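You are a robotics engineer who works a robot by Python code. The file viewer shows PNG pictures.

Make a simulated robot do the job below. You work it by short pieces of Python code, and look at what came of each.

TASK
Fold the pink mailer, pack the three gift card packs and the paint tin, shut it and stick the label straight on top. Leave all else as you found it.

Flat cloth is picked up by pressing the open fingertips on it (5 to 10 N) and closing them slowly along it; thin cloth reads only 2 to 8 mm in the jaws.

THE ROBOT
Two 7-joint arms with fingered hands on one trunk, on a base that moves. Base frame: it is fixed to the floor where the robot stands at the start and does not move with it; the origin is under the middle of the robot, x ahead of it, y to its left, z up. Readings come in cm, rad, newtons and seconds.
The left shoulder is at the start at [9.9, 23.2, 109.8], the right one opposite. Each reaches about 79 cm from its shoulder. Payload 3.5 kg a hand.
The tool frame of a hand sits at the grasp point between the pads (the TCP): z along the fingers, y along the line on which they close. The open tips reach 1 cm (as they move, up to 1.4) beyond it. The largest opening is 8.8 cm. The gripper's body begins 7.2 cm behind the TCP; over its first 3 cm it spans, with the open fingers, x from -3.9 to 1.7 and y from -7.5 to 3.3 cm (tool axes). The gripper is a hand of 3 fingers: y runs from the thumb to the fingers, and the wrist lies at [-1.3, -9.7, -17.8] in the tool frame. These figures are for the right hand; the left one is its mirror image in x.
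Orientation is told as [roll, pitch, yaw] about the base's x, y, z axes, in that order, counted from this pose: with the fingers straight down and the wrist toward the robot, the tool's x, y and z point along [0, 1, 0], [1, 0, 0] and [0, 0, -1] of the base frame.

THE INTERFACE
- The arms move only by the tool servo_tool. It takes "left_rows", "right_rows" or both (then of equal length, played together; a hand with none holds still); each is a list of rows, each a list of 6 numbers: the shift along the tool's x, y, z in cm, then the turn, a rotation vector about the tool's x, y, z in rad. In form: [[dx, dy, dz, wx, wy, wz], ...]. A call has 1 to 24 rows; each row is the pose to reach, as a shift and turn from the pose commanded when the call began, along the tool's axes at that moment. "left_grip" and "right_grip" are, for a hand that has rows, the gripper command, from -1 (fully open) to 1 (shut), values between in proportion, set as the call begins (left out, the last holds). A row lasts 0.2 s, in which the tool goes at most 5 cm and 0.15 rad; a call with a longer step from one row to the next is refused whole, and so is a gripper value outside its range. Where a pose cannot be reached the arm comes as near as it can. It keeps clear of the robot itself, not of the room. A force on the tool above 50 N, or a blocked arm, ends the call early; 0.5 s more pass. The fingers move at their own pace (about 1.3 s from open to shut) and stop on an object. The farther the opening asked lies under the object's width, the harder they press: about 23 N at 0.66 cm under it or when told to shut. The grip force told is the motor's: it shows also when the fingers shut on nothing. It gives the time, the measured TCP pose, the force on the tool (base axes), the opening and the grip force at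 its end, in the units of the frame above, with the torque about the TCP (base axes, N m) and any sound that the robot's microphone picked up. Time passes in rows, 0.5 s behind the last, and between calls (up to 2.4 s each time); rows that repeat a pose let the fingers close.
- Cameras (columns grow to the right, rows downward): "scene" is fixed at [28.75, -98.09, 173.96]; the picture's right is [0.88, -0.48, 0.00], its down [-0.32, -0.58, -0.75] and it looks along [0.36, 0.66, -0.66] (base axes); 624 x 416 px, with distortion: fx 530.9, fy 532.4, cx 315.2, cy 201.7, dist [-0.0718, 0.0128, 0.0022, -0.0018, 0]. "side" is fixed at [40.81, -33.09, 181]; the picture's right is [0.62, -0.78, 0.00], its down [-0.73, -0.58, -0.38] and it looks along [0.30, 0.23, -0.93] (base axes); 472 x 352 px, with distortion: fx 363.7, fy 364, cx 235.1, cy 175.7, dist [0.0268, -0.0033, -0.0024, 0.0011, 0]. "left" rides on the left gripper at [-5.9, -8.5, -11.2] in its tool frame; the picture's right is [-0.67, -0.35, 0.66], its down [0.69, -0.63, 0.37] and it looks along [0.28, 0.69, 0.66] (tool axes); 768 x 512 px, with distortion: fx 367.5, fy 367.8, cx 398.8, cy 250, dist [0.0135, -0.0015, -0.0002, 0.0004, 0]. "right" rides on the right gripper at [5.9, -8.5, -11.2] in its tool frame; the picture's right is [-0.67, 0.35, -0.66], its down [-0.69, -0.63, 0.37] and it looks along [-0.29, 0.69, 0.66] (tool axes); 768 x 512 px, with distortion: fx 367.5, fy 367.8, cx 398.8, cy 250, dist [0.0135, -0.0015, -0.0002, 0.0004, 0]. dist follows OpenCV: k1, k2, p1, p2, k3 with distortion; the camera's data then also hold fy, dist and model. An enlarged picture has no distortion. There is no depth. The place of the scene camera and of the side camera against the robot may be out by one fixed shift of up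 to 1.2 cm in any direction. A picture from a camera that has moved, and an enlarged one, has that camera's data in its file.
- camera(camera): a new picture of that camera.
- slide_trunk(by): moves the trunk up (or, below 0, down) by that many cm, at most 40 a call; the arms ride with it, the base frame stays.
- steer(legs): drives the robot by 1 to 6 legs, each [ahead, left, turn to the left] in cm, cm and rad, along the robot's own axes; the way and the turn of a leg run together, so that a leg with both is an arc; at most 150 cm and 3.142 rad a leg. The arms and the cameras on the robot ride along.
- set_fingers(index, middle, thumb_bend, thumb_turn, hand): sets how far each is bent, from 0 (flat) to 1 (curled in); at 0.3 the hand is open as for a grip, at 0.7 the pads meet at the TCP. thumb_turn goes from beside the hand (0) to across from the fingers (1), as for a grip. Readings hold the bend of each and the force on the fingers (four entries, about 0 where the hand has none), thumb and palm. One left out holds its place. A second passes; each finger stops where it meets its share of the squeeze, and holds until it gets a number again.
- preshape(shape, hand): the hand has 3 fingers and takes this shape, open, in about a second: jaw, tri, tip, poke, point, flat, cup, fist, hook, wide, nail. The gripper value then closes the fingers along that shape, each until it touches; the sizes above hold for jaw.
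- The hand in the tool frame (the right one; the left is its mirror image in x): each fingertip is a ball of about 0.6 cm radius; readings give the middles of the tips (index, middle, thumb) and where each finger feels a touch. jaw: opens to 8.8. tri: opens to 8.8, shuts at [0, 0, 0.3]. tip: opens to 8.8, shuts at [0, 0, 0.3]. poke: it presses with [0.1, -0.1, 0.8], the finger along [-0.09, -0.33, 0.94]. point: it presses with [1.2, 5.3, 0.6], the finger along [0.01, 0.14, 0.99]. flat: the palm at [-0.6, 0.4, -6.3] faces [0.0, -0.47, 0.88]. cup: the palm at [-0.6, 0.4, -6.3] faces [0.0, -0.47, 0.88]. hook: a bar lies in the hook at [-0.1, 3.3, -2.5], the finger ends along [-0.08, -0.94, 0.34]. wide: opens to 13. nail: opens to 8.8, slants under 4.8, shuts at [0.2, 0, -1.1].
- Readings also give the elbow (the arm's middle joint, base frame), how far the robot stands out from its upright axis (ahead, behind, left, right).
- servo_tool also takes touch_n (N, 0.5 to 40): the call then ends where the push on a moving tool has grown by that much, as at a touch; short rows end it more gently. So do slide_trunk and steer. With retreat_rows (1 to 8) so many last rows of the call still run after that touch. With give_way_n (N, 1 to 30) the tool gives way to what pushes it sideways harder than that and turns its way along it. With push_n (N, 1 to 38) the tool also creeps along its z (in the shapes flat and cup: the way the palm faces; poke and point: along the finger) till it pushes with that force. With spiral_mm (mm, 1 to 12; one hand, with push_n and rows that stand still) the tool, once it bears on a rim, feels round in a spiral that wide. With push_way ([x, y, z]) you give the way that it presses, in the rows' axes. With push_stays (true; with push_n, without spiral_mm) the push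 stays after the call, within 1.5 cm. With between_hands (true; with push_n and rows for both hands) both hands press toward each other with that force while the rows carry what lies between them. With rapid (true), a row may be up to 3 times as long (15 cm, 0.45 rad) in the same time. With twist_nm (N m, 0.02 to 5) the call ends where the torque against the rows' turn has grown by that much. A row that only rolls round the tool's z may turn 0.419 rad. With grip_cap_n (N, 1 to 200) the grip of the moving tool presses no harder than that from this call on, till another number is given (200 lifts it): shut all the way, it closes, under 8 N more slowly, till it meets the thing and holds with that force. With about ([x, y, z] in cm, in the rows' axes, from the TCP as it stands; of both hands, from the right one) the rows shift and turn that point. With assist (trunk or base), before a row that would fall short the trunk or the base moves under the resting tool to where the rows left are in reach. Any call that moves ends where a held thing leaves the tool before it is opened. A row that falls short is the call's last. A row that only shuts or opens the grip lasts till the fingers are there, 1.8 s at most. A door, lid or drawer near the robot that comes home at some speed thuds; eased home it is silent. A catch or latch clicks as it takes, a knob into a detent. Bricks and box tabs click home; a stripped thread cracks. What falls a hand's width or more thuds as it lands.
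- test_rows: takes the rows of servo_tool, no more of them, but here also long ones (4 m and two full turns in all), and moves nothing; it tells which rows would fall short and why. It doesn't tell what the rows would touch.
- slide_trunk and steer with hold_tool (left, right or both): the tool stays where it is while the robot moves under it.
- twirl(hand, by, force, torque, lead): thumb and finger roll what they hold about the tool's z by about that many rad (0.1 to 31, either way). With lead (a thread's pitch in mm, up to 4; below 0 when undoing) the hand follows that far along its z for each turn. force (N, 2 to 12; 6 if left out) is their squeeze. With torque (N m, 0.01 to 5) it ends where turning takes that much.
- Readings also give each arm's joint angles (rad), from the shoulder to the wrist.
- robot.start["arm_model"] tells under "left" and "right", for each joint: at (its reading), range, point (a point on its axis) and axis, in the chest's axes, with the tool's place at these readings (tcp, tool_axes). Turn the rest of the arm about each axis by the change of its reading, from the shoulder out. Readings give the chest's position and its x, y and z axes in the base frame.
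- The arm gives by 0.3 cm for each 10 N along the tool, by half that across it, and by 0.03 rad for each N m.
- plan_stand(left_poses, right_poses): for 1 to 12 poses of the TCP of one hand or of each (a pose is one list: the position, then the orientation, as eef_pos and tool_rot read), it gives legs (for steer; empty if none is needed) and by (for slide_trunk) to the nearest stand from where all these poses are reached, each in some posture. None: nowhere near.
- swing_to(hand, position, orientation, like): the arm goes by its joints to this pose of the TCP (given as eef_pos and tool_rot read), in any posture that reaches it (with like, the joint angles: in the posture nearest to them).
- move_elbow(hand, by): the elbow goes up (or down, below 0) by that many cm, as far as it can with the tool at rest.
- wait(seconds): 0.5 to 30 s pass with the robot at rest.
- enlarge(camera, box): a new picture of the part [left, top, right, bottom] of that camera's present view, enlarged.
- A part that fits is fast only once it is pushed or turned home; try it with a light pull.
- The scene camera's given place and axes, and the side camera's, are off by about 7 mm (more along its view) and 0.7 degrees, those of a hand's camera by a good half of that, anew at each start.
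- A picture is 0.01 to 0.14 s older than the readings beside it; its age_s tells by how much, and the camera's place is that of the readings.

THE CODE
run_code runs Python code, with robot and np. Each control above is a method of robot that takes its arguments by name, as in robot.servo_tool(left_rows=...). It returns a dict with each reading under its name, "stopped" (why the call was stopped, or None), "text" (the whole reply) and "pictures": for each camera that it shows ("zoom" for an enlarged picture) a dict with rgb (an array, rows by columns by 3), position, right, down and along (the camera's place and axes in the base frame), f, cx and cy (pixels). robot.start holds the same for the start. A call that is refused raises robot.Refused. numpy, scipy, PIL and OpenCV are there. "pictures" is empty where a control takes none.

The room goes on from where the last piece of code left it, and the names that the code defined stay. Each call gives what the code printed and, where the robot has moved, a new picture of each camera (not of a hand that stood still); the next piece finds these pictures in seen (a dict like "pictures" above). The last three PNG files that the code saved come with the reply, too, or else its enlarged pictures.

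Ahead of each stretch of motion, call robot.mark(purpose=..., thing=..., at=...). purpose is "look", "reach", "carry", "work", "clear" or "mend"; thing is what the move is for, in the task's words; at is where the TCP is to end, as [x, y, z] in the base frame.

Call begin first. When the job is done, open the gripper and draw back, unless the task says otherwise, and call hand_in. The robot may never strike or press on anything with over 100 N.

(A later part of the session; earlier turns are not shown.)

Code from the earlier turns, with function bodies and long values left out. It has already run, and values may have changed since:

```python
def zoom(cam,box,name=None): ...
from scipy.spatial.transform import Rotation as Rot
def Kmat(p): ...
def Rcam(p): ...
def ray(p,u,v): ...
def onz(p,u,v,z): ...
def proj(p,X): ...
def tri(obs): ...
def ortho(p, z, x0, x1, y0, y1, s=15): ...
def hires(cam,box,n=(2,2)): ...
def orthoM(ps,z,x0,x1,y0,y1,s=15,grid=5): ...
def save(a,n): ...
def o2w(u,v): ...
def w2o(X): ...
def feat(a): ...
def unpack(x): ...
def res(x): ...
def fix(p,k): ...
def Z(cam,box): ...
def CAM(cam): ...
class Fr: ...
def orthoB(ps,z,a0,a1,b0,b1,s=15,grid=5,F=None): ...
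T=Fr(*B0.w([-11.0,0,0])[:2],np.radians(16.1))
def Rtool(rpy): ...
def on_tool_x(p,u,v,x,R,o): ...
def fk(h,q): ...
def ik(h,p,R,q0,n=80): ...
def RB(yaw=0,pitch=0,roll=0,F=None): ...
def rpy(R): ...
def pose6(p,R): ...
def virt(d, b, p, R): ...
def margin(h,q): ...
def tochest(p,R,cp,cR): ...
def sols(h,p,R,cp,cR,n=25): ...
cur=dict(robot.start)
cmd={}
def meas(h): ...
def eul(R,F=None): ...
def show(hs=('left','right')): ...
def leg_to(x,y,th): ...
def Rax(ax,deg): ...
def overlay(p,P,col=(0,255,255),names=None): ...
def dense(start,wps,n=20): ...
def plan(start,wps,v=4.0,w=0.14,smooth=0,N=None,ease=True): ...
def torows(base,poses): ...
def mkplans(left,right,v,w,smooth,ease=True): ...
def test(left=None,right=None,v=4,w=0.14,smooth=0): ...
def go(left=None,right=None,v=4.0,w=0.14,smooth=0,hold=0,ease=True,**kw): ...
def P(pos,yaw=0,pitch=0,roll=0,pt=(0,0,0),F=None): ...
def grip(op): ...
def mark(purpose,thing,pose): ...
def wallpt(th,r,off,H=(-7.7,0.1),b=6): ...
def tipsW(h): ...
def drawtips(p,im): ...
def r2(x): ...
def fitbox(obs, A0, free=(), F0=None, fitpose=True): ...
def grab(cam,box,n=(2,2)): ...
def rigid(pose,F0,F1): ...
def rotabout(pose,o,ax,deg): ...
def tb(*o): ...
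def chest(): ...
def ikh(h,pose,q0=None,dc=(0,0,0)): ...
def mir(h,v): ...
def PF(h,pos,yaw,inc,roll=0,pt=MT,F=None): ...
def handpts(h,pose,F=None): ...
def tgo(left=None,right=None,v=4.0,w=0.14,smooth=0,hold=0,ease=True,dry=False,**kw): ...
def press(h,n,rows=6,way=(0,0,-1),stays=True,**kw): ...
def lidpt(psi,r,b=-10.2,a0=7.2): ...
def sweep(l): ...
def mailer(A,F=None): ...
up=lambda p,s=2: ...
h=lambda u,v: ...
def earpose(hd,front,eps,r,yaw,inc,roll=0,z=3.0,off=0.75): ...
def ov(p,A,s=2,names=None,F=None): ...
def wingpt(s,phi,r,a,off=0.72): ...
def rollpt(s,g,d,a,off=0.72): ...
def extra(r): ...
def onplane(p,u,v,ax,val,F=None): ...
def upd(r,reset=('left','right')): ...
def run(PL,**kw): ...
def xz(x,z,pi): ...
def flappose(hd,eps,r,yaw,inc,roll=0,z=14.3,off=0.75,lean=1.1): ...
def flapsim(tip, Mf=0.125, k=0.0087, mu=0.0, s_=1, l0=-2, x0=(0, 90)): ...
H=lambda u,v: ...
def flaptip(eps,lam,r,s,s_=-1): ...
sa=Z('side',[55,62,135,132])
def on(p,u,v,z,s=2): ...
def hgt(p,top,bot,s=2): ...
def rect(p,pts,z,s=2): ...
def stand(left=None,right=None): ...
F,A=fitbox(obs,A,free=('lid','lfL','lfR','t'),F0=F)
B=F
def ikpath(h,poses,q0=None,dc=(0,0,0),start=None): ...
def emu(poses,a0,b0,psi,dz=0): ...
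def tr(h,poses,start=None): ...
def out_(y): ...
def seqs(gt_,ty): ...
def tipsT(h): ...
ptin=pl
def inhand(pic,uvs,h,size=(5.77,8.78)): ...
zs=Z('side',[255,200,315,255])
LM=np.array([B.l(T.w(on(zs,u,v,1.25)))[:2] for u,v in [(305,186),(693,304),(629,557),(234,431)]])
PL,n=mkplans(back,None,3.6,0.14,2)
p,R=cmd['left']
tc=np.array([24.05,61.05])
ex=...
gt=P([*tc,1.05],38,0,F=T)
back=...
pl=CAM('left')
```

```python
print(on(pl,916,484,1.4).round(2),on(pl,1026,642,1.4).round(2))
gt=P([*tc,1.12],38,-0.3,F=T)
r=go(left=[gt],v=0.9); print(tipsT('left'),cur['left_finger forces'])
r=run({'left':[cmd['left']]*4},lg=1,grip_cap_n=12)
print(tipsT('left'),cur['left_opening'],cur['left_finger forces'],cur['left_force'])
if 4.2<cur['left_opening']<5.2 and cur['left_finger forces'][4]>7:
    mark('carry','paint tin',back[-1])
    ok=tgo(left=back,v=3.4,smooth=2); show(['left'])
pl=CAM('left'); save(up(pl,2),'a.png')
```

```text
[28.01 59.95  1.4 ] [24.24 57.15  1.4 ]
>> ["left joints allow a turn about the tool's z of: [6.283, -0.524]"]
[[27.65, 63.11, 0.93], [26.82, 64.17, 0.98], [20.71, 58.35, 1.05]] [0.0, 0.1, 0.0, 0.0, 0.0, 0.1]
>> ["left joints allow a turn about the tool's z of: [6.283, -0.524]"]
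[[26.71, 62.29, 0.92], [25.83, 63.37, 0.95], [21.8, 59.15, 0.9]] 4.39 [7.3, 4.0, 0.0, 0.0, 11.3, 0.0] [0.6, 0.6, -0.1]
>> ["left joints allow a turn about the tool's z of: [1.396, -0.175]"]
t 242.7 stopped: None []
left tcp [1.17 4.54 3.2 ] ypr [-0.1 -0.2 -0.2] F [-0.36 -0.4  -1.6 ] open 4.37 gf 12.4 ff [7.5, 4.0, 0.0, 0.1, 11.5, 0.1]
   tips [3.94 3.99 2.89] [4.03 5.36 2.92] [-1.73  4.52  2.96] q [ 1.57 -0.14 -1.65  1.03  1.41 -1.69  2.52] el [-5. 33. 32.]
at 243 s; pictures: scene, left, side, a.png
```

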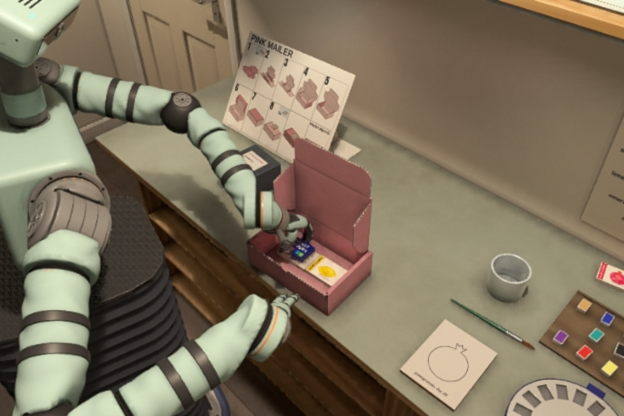

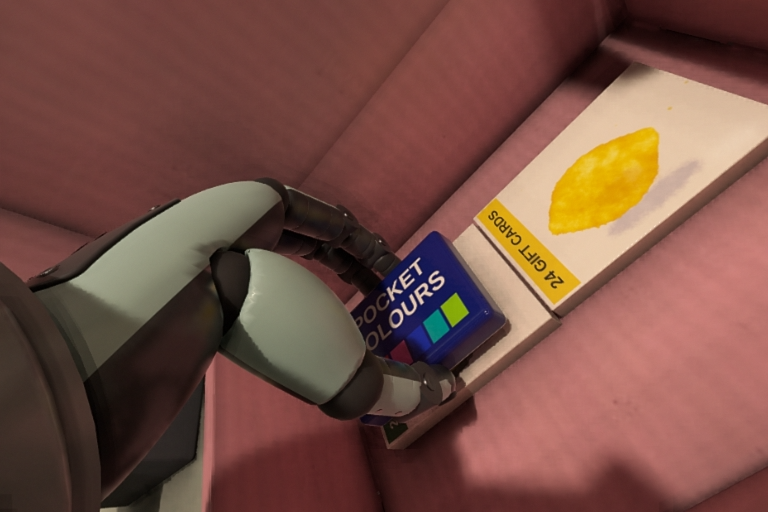

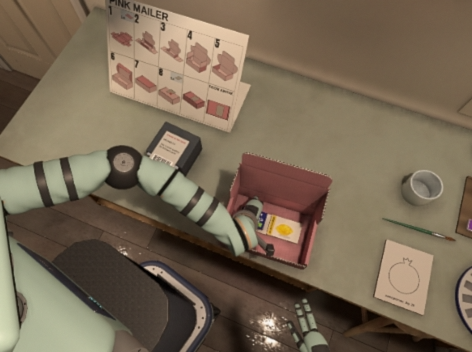

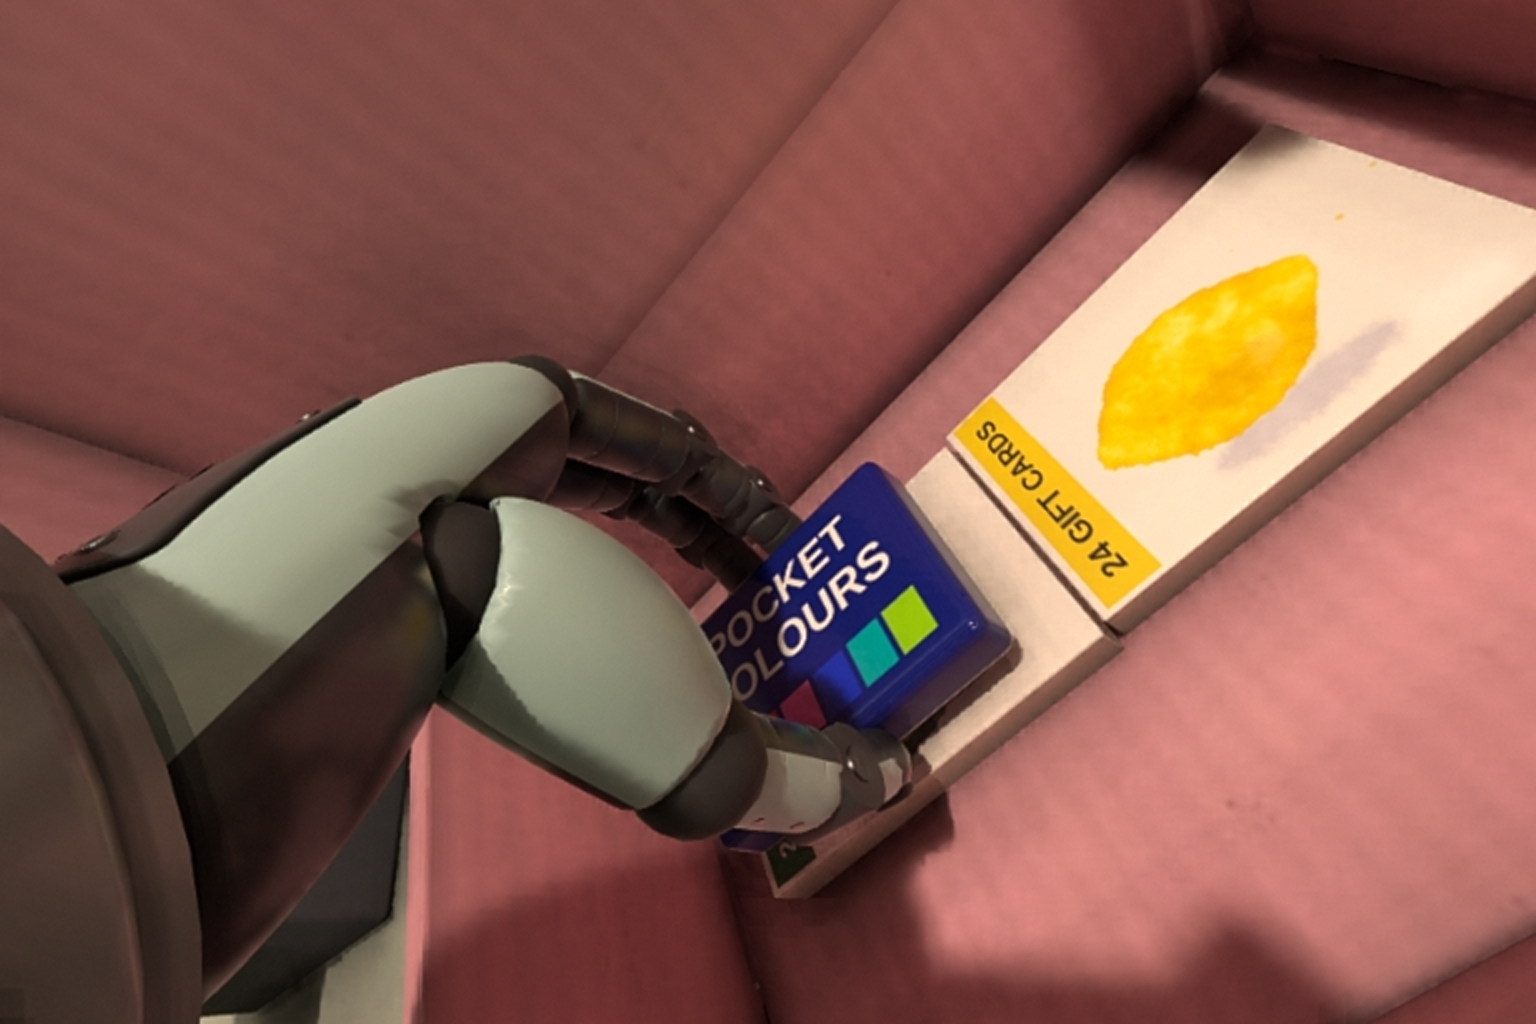

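```python
cmd['left']=meas('left')
r=go(left=[P([1.4,4.6,2.1],0,0)],v=0.45,touch_n=2)
show(['left'])
cmd['left']=meas('left'); p,R=cmd['left']
mark('clear','paint tin',P([-4.5,7,11.5],0,0))
r=run({'left':[(p+np.array([0,0,0.05]),R)]*2},lg=grip(6.2))
show(['left'])
zs=Z('side',[320,300,420,352]); save(up(zs,2),'a.png')
gp=P([56.63,-52.75,0.95],10.8,0,F=T)
cmd['right']=meas('right')
for st in [(-26,-31,50),(-27,-30,45),(-25,-30,45),(-27,-33,55),(-28,-33,60),(-24,-29,40)]:
    print(st,tr('right',emu([P([38,-46,15],25,0,F=T),P([52,-52,10],12,0,F=T),P([55.8,-52.7,4],11,0,F=T),gp,P([57.6,-52.75,0.95],10.8,0,F=T)],*st)))
```

```text
>> ["left joints allow a turn about the tool's z of: [1.396, -0.175]", "stopped in row 4 (left hand): the force on the tool changed by as much as was asked; the commanded pose now lies on the row's line, as far along as the tool got"]
SHORT/STOP stopped in row 4 (left hand): the force on the tool changed by as much as was asked; the commanded pose now lies on the row's line, as far along as the tool got
t 244.1 stopped: stopped in row 4 (left hand): the force on the tool changed by as much as was asked; the commanded pose now lies on the row's line, as far along as the tool got []
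left tcp [1.44 4.64 2.48] ypr [ 0.1 -0.1  0. ] F [-0.18  0.39  1.1 ] open 4.37 gf 12.4 ff [7.4, 4.0, 0.0, 0.0, 11.7, 0.0]
   tips [4.21 4.1  2.17] [4.3  5.47 2.2 ] [-1.46  4.61  2.24] q [ 1.51 -0.14 -1.6   1.01  1.34 -1.72  2.49] el [-5. 33. 30.]
>> ["left joints allow a turn about the tool's z of: [1.396, -0.175]"]
t 245.4 stopped: None []
left tcp [1.44 4.64 2.46] ypr [ 0.1 -0.1  0. ] F [ 0.83 -1.49 -0.5 ] open 6.22 gf 0.0 ff [0.0, 0.1, 0.0, 0.0, 0.1, 0.1]
   tips [5.12 4.15 2.03] [5.16 5.63 2.22] [-2.32  4.62  2.22] q [ 1.51 -0.14 -1.6   1.01  1.34 -1.72  2.49] el [-5. 33. 30.]
(-26, -31, 50) every row is in reach
(-27, -30, 45) every row is in reach
(-25, -30, 45) every row is in reach
(-27, -33, 55) every row is in reach
(-28, -33, 60) every row is in reach
(-24, -29, 40) every row is in reach
at 245 s; pictures: scene, left, side, a.png
```

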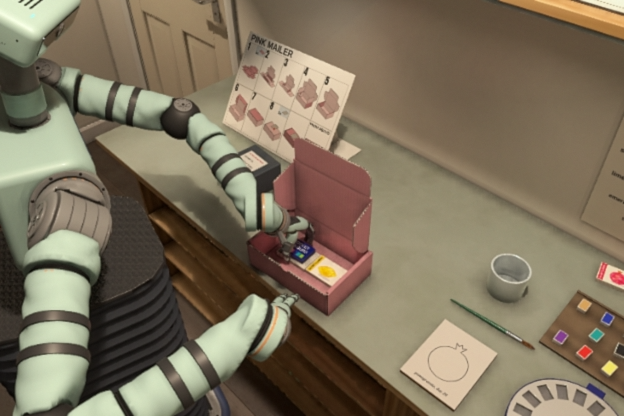

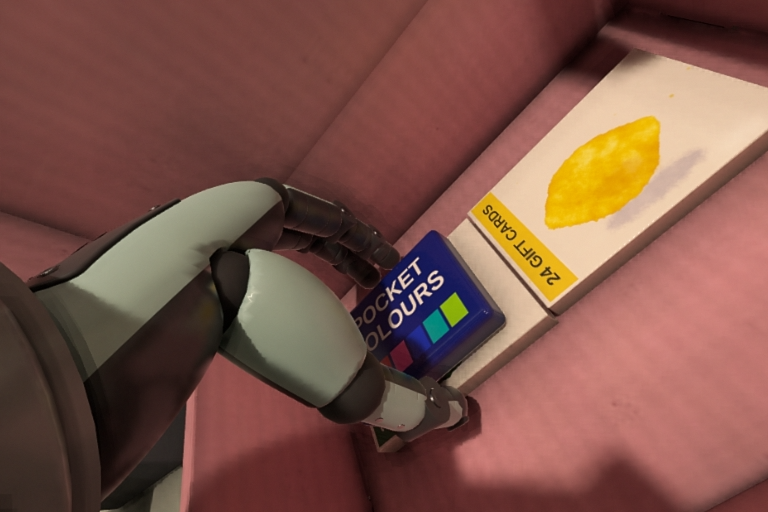

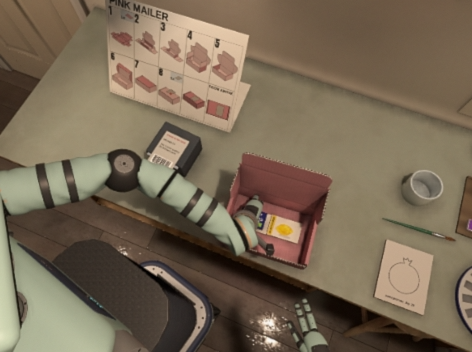

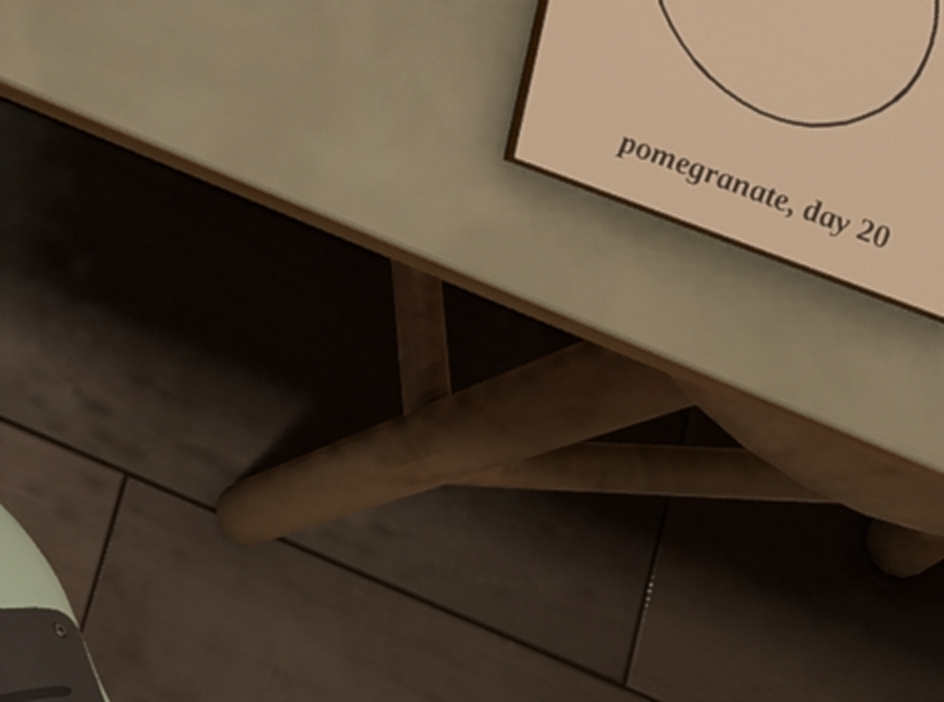

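```python
legs_=[T.l(onz(zs,u/2,v/2,1.0))[:2] for u,v in [(243,513),(905,548)]]; print(legs_)
def basepts():
    o=[(23.5,y) for y in np.linspace(-12,12,7)]+[(22.3,19.8),(22.3,-19.8),(20,-19.5),(20,19.5)]+[(x,s*22.5) for x in np.linspace(-15,15,9) for s in(1,-1)]+[(-23.5,y) for y in np.linspace(-12,12,7)]+[(-22.3,19.8),(-22.3,-19.8)]
    return np.array(o)
def arcposes(leg,n=12):
    x0,y0,t0=cur['robot x, y, heading']; out=[]
    for s in np.linspace(0,1,n+1):
        w=leg[2]*s; V=np.eye(2) if abs(w)<1e-5 else np.array([[np.sin(w),-(1-np.cos(w))],[1-np.cos(w),np.sin(w)]])/w
        d=Rot.from_euler('z',t0).apply([*(V@(np.array(leg[:2])*s)),0]); out.append(Fr(x0+d[0],y0+d[1],t0+w))
    return out
def chk(st,hl=None,hr=None):
    n=T.w([st[0],st[1],0]); leg=leg_to(n[0],n[1],T.th+np.radians(st[2])); Fs=arcposes(leg)
    hl=Fs[0].l(meas('left')[0] if hl is None else hl); hr=Fs[0].l(meas('right')[0] if hr is None else hr)
    for F_ in Fs[::2]:
        bp=T.l(F_.w(np.c_[basepts(),np.zeros(len(basepts()))]))[:,:2]
        print(T.l(F_.o)[:2].round(0),'max a',bp[:,0].max().round(1),'stool',np.linalg.norm(bp-legs_[0],axis=1).min().round(1),'L',T.l(F_.w(hl)).round(0),'R',T.l(F_.w(hr)).round(0))
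    return leg
lrest=P([9,27,13],-25,0,F=T)
for st in [(-28,-29,47),(-29,-30,50),(-29,-28,45),(-30,-30,52)]:
    print(st,tr('right',emu([P([38,-46,15],45,0,F=T),P([52,-52,10],15,0,F=T),P([55.8,-52.7,4],11,0,F=T),gp,P([57.8,-52.75,0.95],10.8,0,F=T)],*st)))
leg=chk((-28,-29,47),hl=lrest[0])
```

```text
[array([ -1.7 , -47.43]), array([  8.73, -76.77])]
(-28, -29, 47) right hand would fall short: row 4, 5 (row 4: the arm is stretched; short by 0.4 cm and 0.0 rad; the last pose is in reach with the trunk moved by -15.0 cm; with assist the robot looks for a place from which the rows are in reach)
(-29, -30, 50) right hand would fall short: row 4, 5 (row 4: the arm is stretched; short by 1.1 cm and 0.0 rad; the last pose is in reach with the trunk moved by -5.0 cm; with assist the robot looks for a place from which the rows are in reach)
(-29, -28, 45) right hand would fall short: row 4, 5 (row 4: the arm is stretched; short by 3.0 cm and 0.0 rad; the last pose is in reach with the trunk moved by -10.0 cm; with assist the robot looks for a place from which the rows are in reach)
(-30, -30, 52) right hand would fall short: row 4, 5 (row 4: the arm is stretched; short by 2.5 cm and 0.0 rad; the last pose is in reach with the trunk moved by -10.0 cm; with assist the robot looks for a place from which the rows are in reach)
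[-30.  32.] max a -4.0 stool 56.2 L [ 9. 27. 13.] R [-15. -16.  14.]
[-35.  22.] max a -10.4 stool 50.0 L [ 5. 24. 13.] R [-11. -22.  14.]
[-37.  12.] max a -12.4 stool 42.6 L [ 2. 21. 13.] R [ -6. -27.  14.]
[-38.   1.] max a -10.6 stool 34.8 L [-1. 17. 13.] R [  0. -32.  14.]
[-36.  -9.] max a -7.4 stool 27.0 L [-3. 12. 13.] R [  7. -35.  14.]
[-33. -20.] max a -3.3 stool 18.6 L [-4.  8. 13.] R [ 14. -37.  14.]
[-28. -29.] max a 1.7 stool 9.3 L [-4.  3. 13.] R [ 21. -38.  14.]
at 245 s; pictures: scene, side
```

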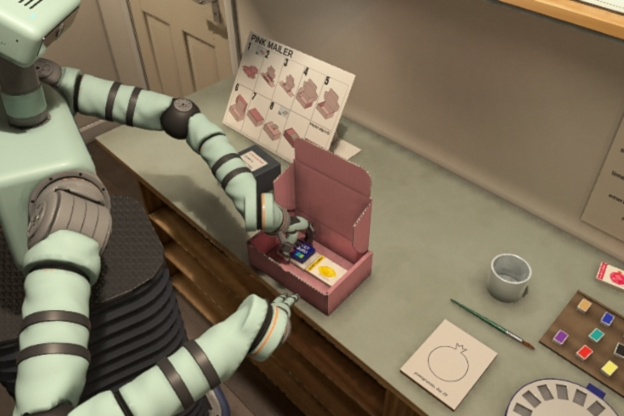

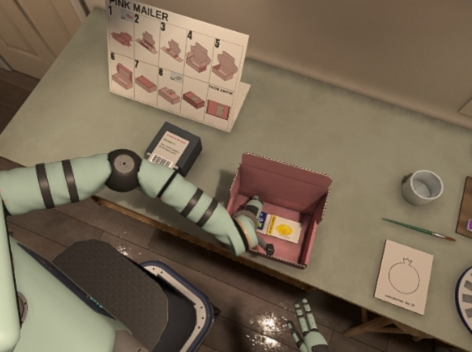

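```python
ps=CAM('side'); pc=CAM('scene')
x0,y0,t0=cur['robot x, y, heading']; RF=Fr(x0,y0,t0)
ims=[]
for z in (-15,-8,0,7):
    a_=orthoB([ps],z,-5,30,-25,25,8,grid=5,F=RF); b_=orthoB([pc],z,-5,30,-25,25,8,grid=5,F=RF)
    ims.append(np.vstack([a_,b_]))
save(np.clip(np.hstack(ims).astype(float)*1.8,0,255).astype(np.uint8),'a.png')
```

```text
at 245 s; pictures: a.png
```

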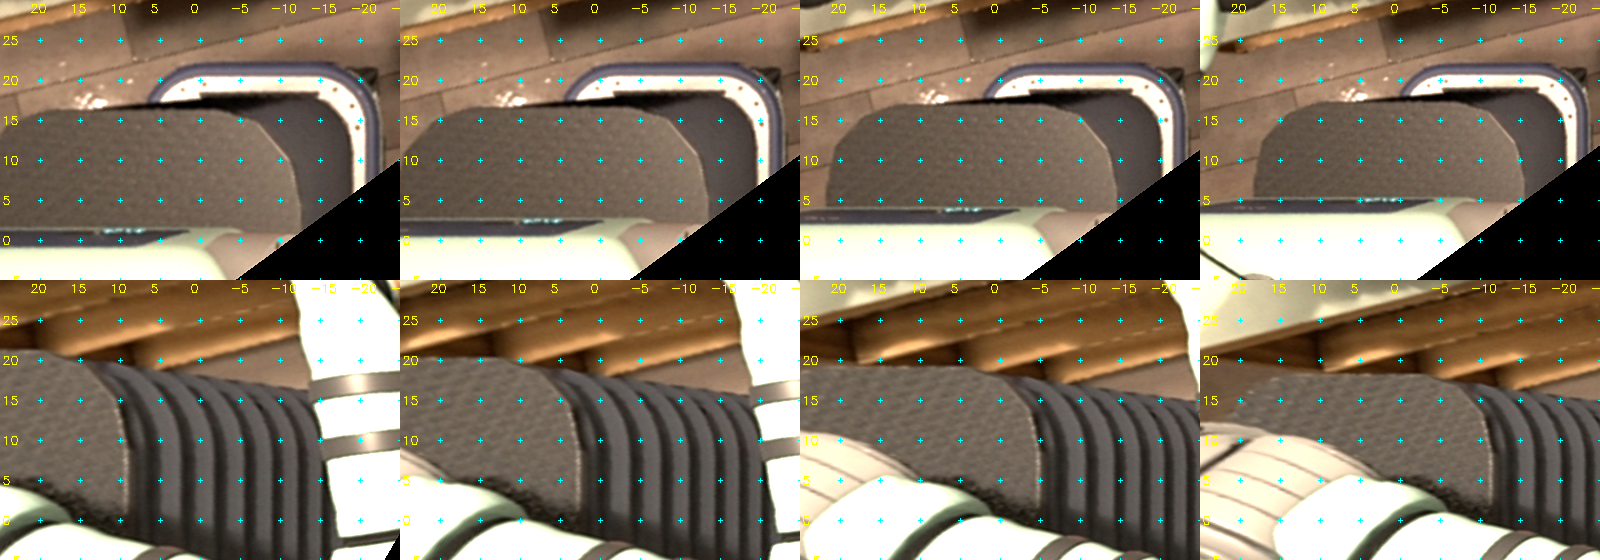

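```python
cmd['left']=meas('left')
ex=[P([1.2,4.7,6],0,0),P([-1.0,5,10],0,0),P([-4.8,7.5,11.8],0,0),P([-5.5,14,12.2],-6,0),P([8,26,13],-22,0,F=T)]
ok=tgo(left=ex,v=3.6,smooth=2)
if ok:
    mark('reach','pomegranate gift card pack',gp)
    r=robot.preshape(shape='jaw',hand='right'); upd(r,reset=())
    leg=chk((-26,-31,49))
    r=robot.steer(legs=[leg]); upd(r); print(r['stopped'])
    x0,y0,t0=cur['robot x, y, heading']; print(T.l([x0,y0,0]),np.degrees(t0-T.th))
    print(T.l(meas('left')[0]),T.l(meas('right')[0]))
show()
```

```text
>> ["left joints allow a turn about the tool's z of: [5.76, -0.349]"]
[-30.  32.] max a -4.0 stool 56.2 L [ 8. 26. 13.] R [-15. -16.  14.]
[-35.  22.] max a -10.4 stool 49.6 L [ 4. 23. 13.] R [-10. -22.  14.]
[-37.  11.] max a -12.1 stool 41.8 L [ 1. 19. 13.] R [ -5. -28.  14.]
[-37.  -0.] max a -9.9 stool 33.7 L [-1. 15. 13.] R [  1. -33.  14.]
[-35. -11.] max a -6.4 stool 25.5 L [-3. 10. 13.] R [  8. -36.  14.]
[-32. -21.] max a -1.8 stool 16.5 L [-3.  5. 13.] R [ 16. -38.  14.]
[-26. -31.] max a 3.6 stool 6.6 L [-3.  0. 13.] R [ 24. -39.  14.]
None
[-25.92 -30.84 -80.  ] 49.21718864491384
[-3.3   1.35 13.22] [ 23.86 -37.67  13.92]
t 252.3 stopped: None []
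left tcp [-12.55   1.35  13.22] ypr [37.  -0.1  0.2] F [-0.14  0.48 -0.7 ] open 6.23 gf 0.0 ff [0.0, 0.0, 0.1, 0.0, 0.0, 0.1]
   tips [-9.31  3.16 12.78] [-10.16   4.37  12.98] [-15.54  -0.92  12.99] q [ 1.48  0.74 -1.5   2.27  1.28 -1.82  2.37] el [-37.  20.  37.]
right tcp [ 11.5  -39.66  13.92] ypr [88.4  0.   0.3] F [-0.15  1.02  0.1 ] open 8.45 gf 0.0 ff [0.0, 0.1, 0.0, 0.0, 0.0, 0.0]
   tips [ 11.12 -34.91  13.65] [ 12.57 -34.73  13.56] [ 11.39 -44.63  13.82] q [-0.67  1.15  0.67  2.18  2.09 -1.31 -0.33] el [ -7. -71.  31.]
at 252 s; pictures: scene, right, left, side
```

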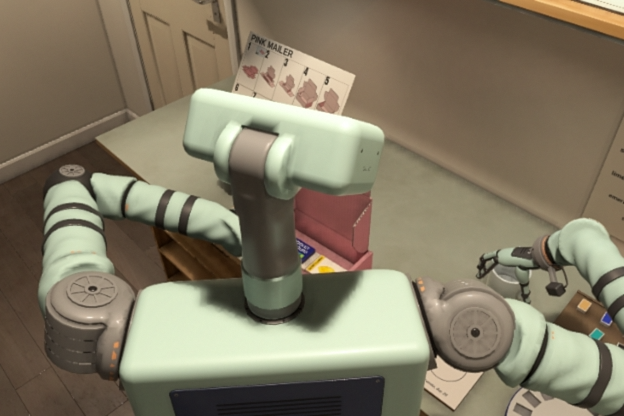

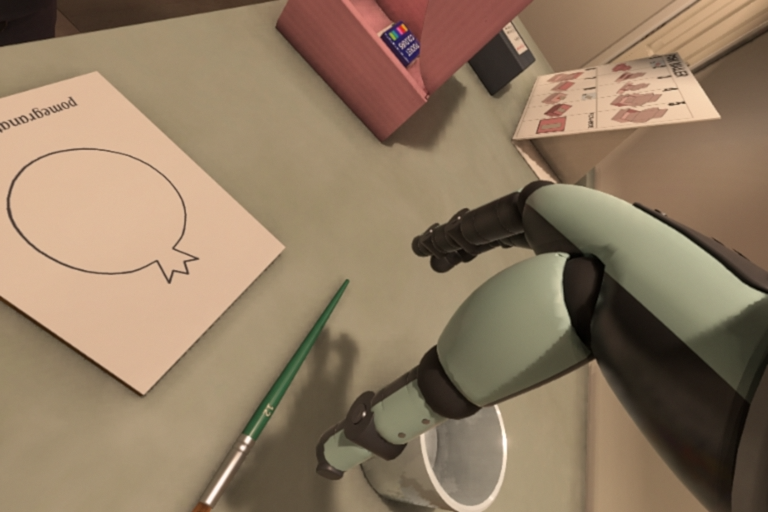

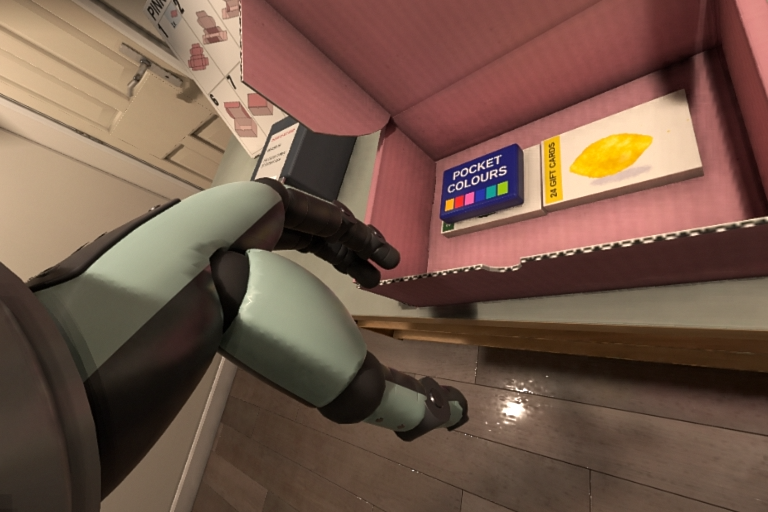

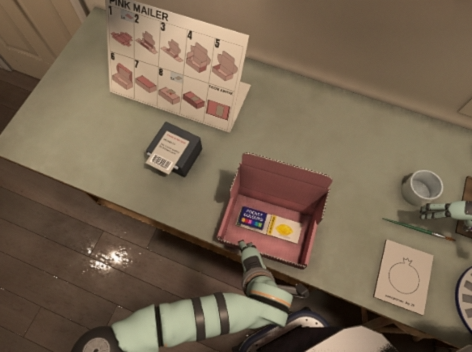

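```python
cmd['right']=meas('right')
pth=[P([37,-47,15],52,0,F=T),P([50,-52,11],17,0,F=T),P([55.3,-52.8,4.5],11,0,F=T)]
print(tr('right',pth+[gp,P([57.6,-52.75,0.95],10.8,0,F=T)]))
ok=tgo(right=pth,v=3.6,w=0.14,smooth=2,rg=grip(7.2))
print(tipsT('right'),cur['right_joint angles'],cur['right_opening'])
pr=CAM('right'); save(up(pr,2),'a.png')
```

```text
every row is in reach
>> ["right joints allow a turn about the tool's z of: [1.571, -0.524]"]
[[59.23, -51.44, 4.31], [59.56, -52.72, 4.23], [51.02, -53.5, 4.16]] [0.028, 1.223, 0.152, 0.963, 1.438, -0.909, 0.312] 7.12
at 256 s; pictures: scene, right, side, a.png
```

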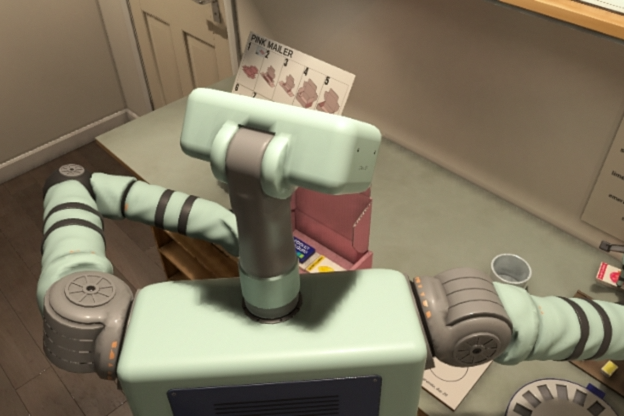

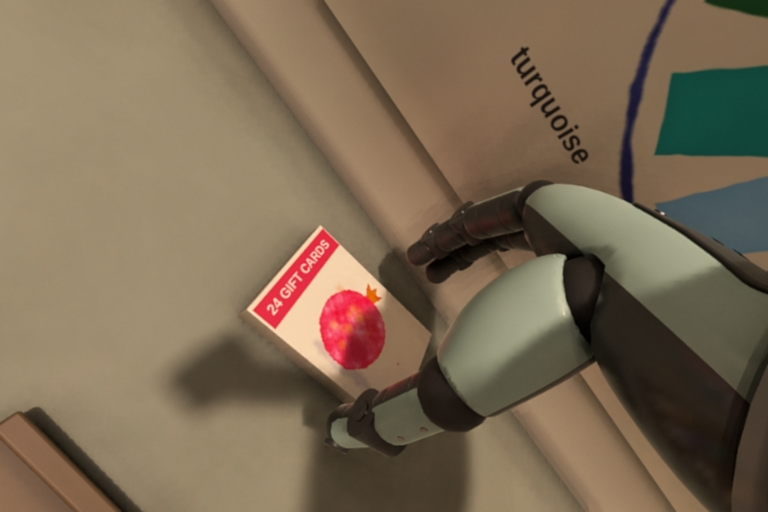

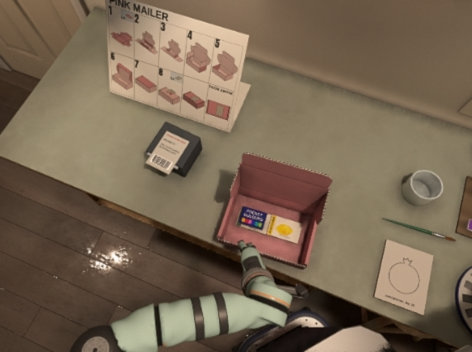

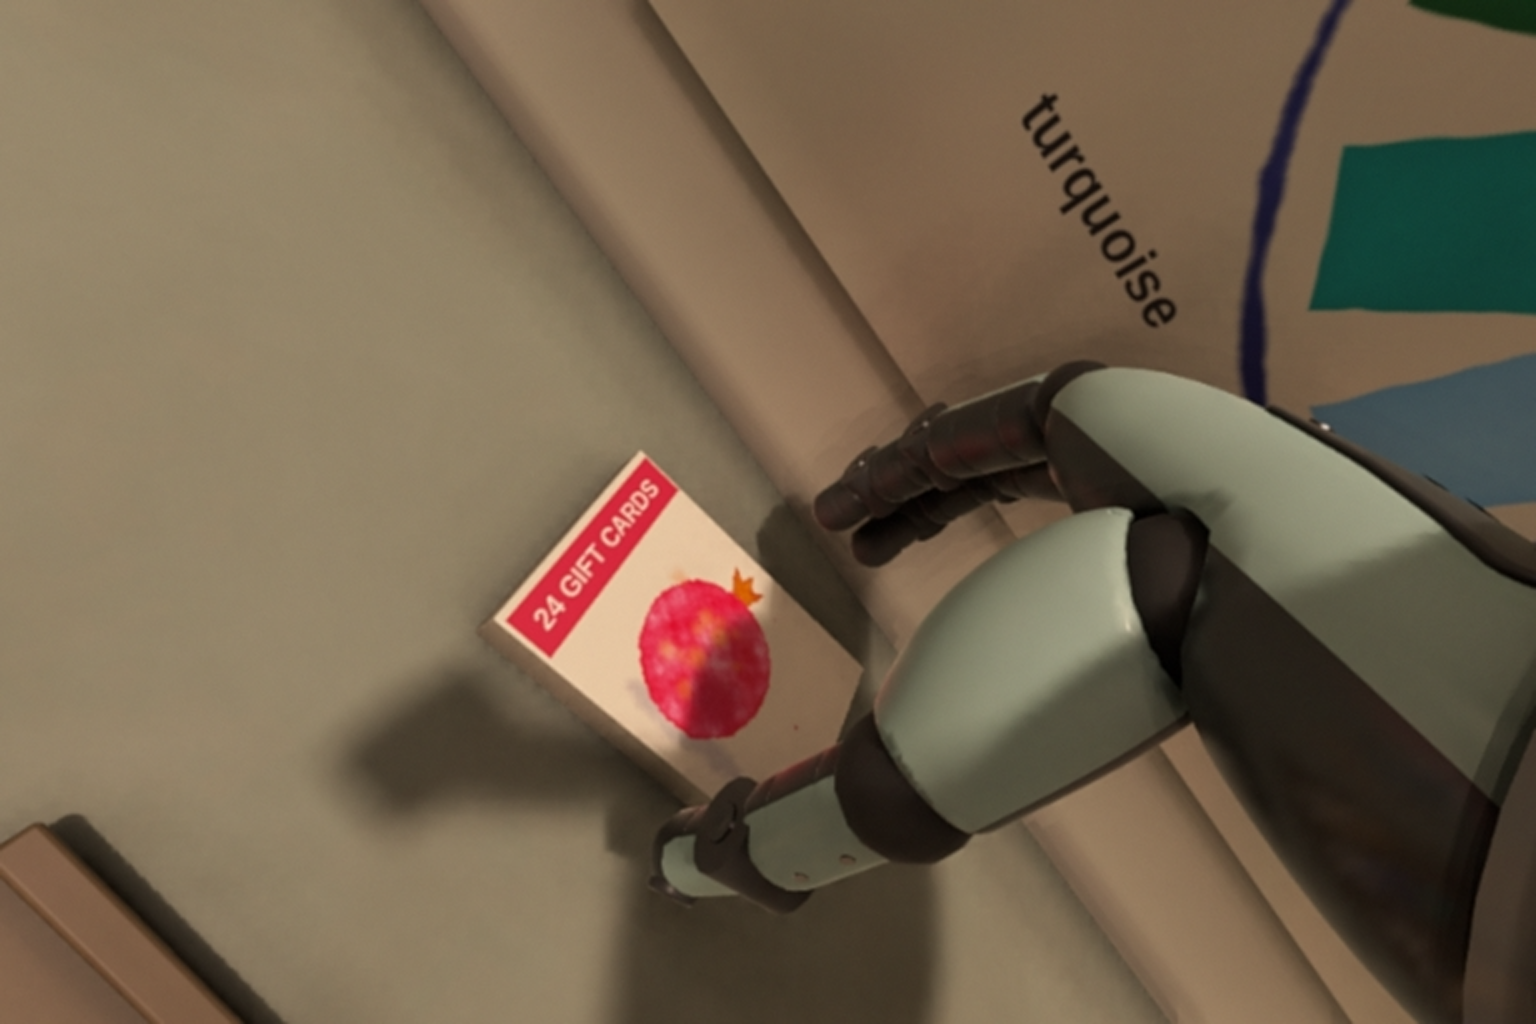

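```python
X=np.array([on(pr,u,v,1.04)[:2] for u,v in [(494,619),(641,450),(863,668)]]); c=(X[0]+X[2])/2; e=X[1]-X[0]; e2=X[2]-X[1]
print(X.round(2),c,np.degrees(np.arctan2(e[1],e[0])),np.degrees(np.arctan2(e2[1],e2[0]))+90,np.linalg.norm(e),np.linalg.norm(e2))
print('wall',on(pr,600,245,0).round(1),on(pr,1100,935,0).round(1))
cmd['right']=meas('right')
g1=P([c[0]-0.1,c[1],2.3],10.8,0.5,F=T); gp=P([c[0]-0.1,c[1],1.0],10.8,0.8,F=T)
if np.linalg.norm(c-[56.63,-52.75])<0.6:
    ok=tgo(right=[g1,gp],v=1.0,smooth=1,touch_n=3); print(tipsT('right'),cur['right_finger forces'],cur['right_force'])
pr=CAM('right'); save(up(pr,2),'a.png')
```

```text
[[ 52.36 -49.12]
 [ 58.02 -48.03]
 [ 59.63 -56.57]] [ 55.99 -52.84] 10.889774054396467 10.686076036328643 5.75938143989198 8.690784419988912
wall [ 62.5 -42.4   0. ] [ 62.  -70.2   0. ]
at 256 s; pictures: a.png
```

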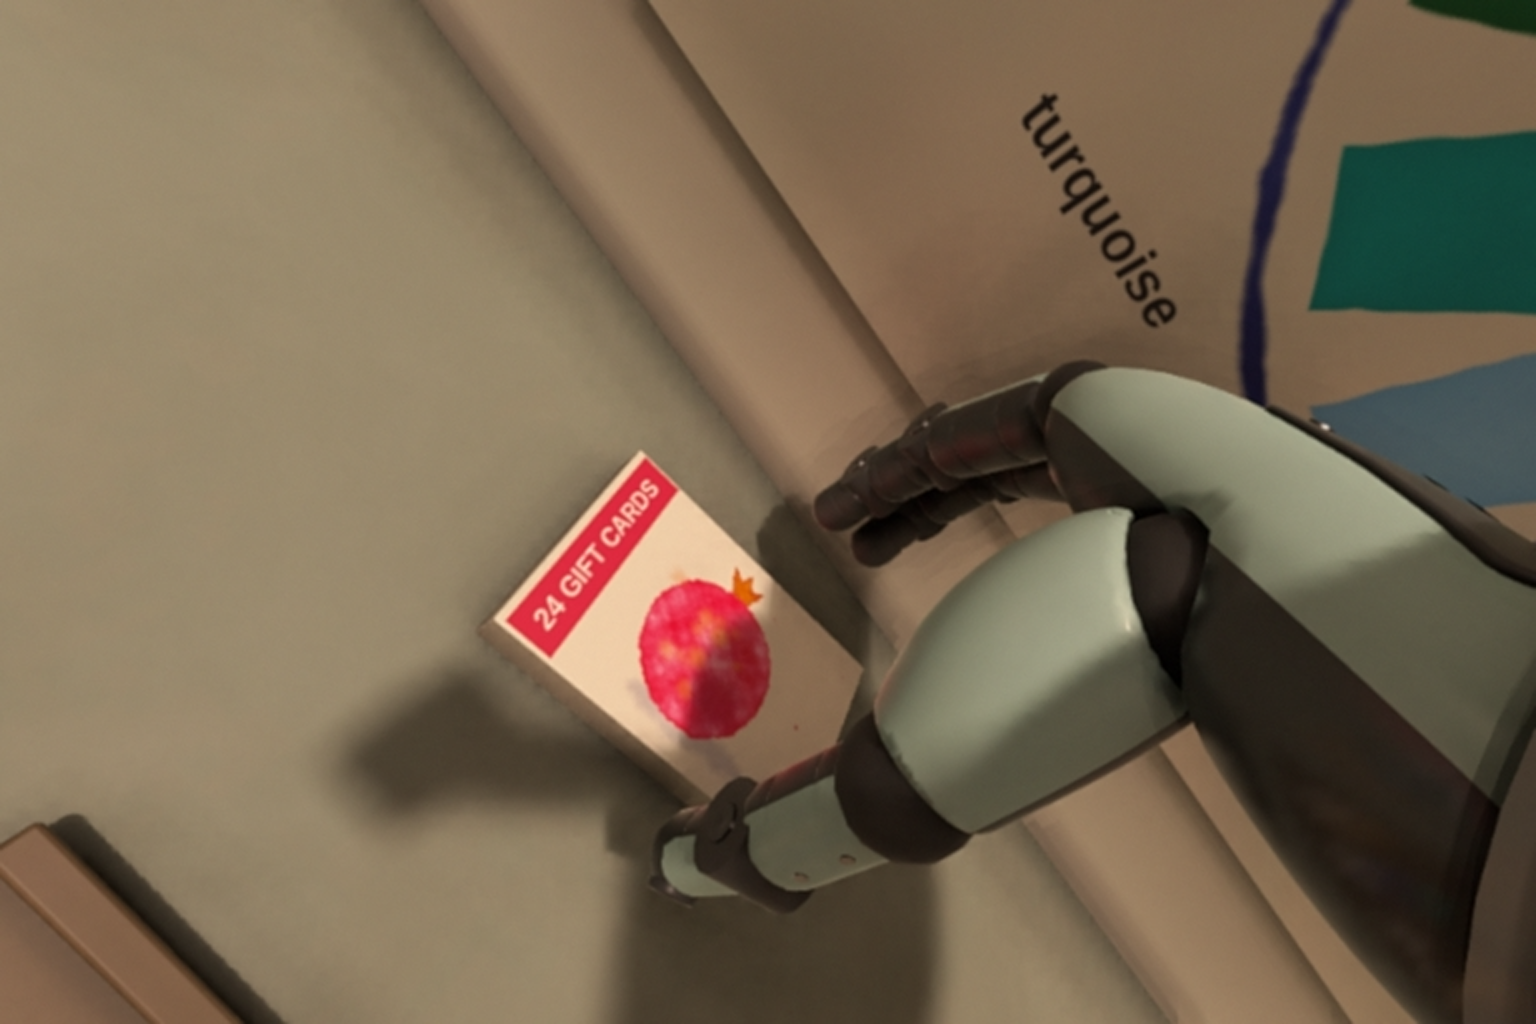

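```python
g1=P([c[0],c[1],2.3],10.8,0.5,F=T); gp=P([c[0],c[1],1.0],10.8,0.8,F=T)
ok=tgo(right=[g1,gp],v=1.0,smooth=1,touch_n=3); print(tipsT('right'),cur['right_finger forces'],cur['right_force'])
pr=CAM('right'); save(up(pr,2),'a.png')
```

```text
>> ["right joints allow a turn about the tool's z of: [1.222, -0.175]"]
[[60.24, -51.57, 0.64], [60.56, -52.85, 0.55], [52.02, -53.57, 0.62]] [0.0, 0.7, 0.0, 0.0, 0.1, 0.0] [-0.6, -0.4, 1.7]
at 258 s; pictures: scene, right, side, a.png
```

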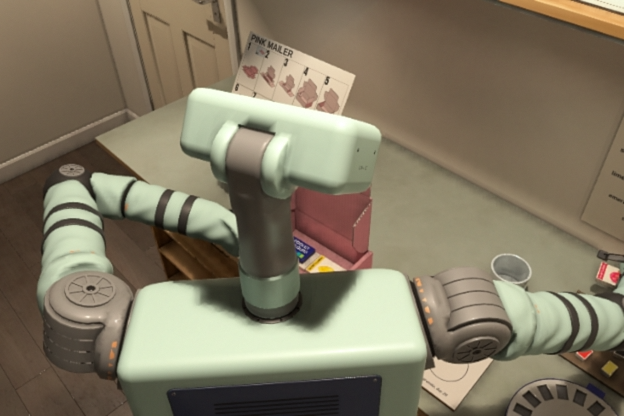

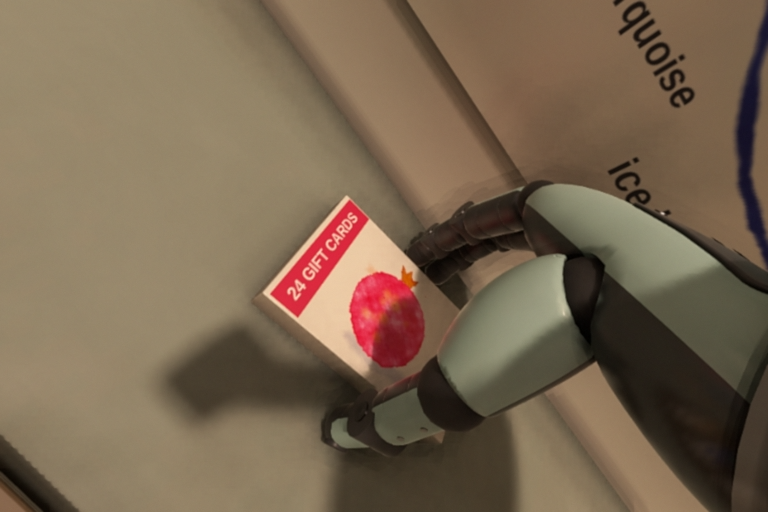

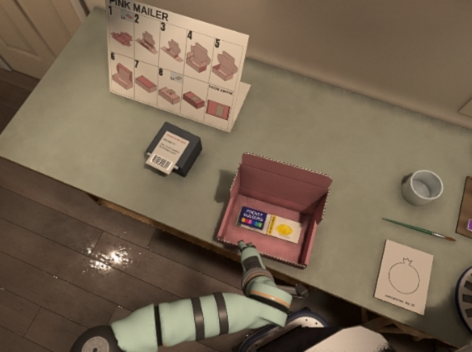

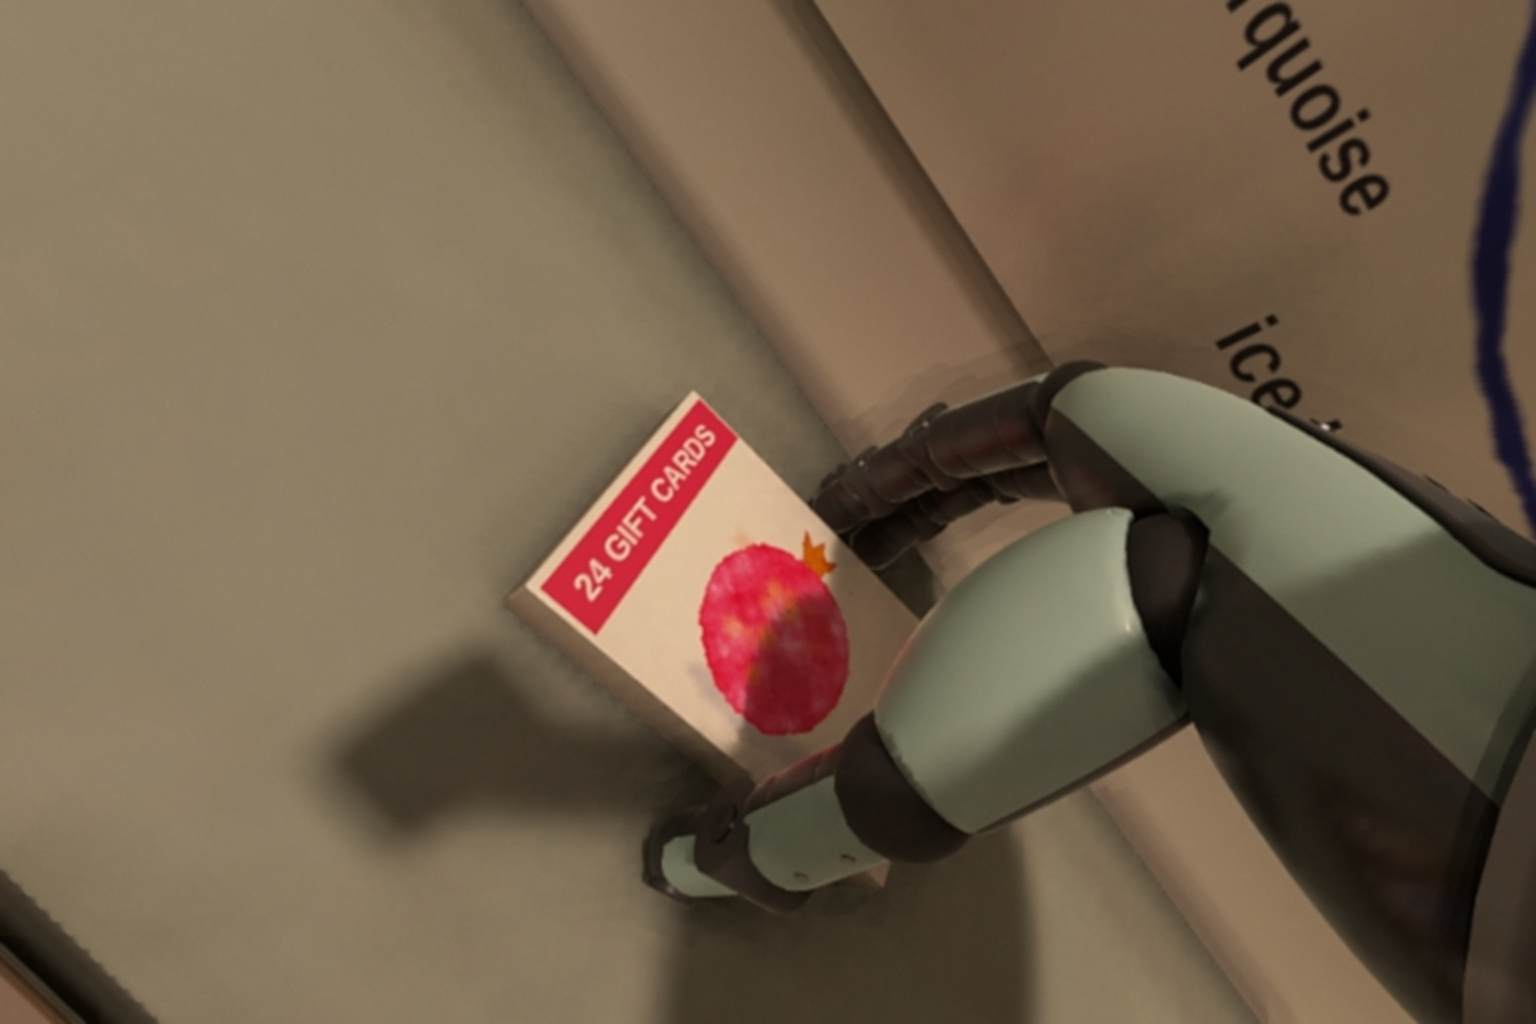

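```python
p,R=cmd['right']
r=run({'right':[(p+np.array([0,0,0.1]),R)]*4},rg=1,grip_cap_n=12)
print(tipsT('right'),cur['right_opening'],cur['right_finger forces'],cur['right_force'])
if 5<cur['right_opening']<6.2 and cur['right_finger forces'][4]>6:
    mark('carry','pomegranate gift card pack',P([1.6,-4.5,2.2],0,0))
    ok=tgo(right=[P([55,-52.8,5],11,0,F=T),P([48,-50.5,13],18,0,F=T),P([38,-44,16],30,0,F=T),P([27,-33,15.5],45,0,F=T)],v=3.2,smooth=2)
    print(tipsT('right'),cur['right_opening'],cur['right_finger forces'],cur['right_joint angles'])
pr=CAM('right'); save(up(pr,2),'a.png')
```

```text
>> ["right joints allow a turn about the tool's z of: [1.222, -0.175]"]
[[59.18, -51.71, 0.62], [59.54, -53.04, 0.68], [52.82, -53.4, 0.68]] 5.38 [3.9, 2.4, 0.0, 0.0, 5.7, 0.0] [0.1, 0.5, -0.1]
at 259 s; pictures: scene, right, side, a.png
```

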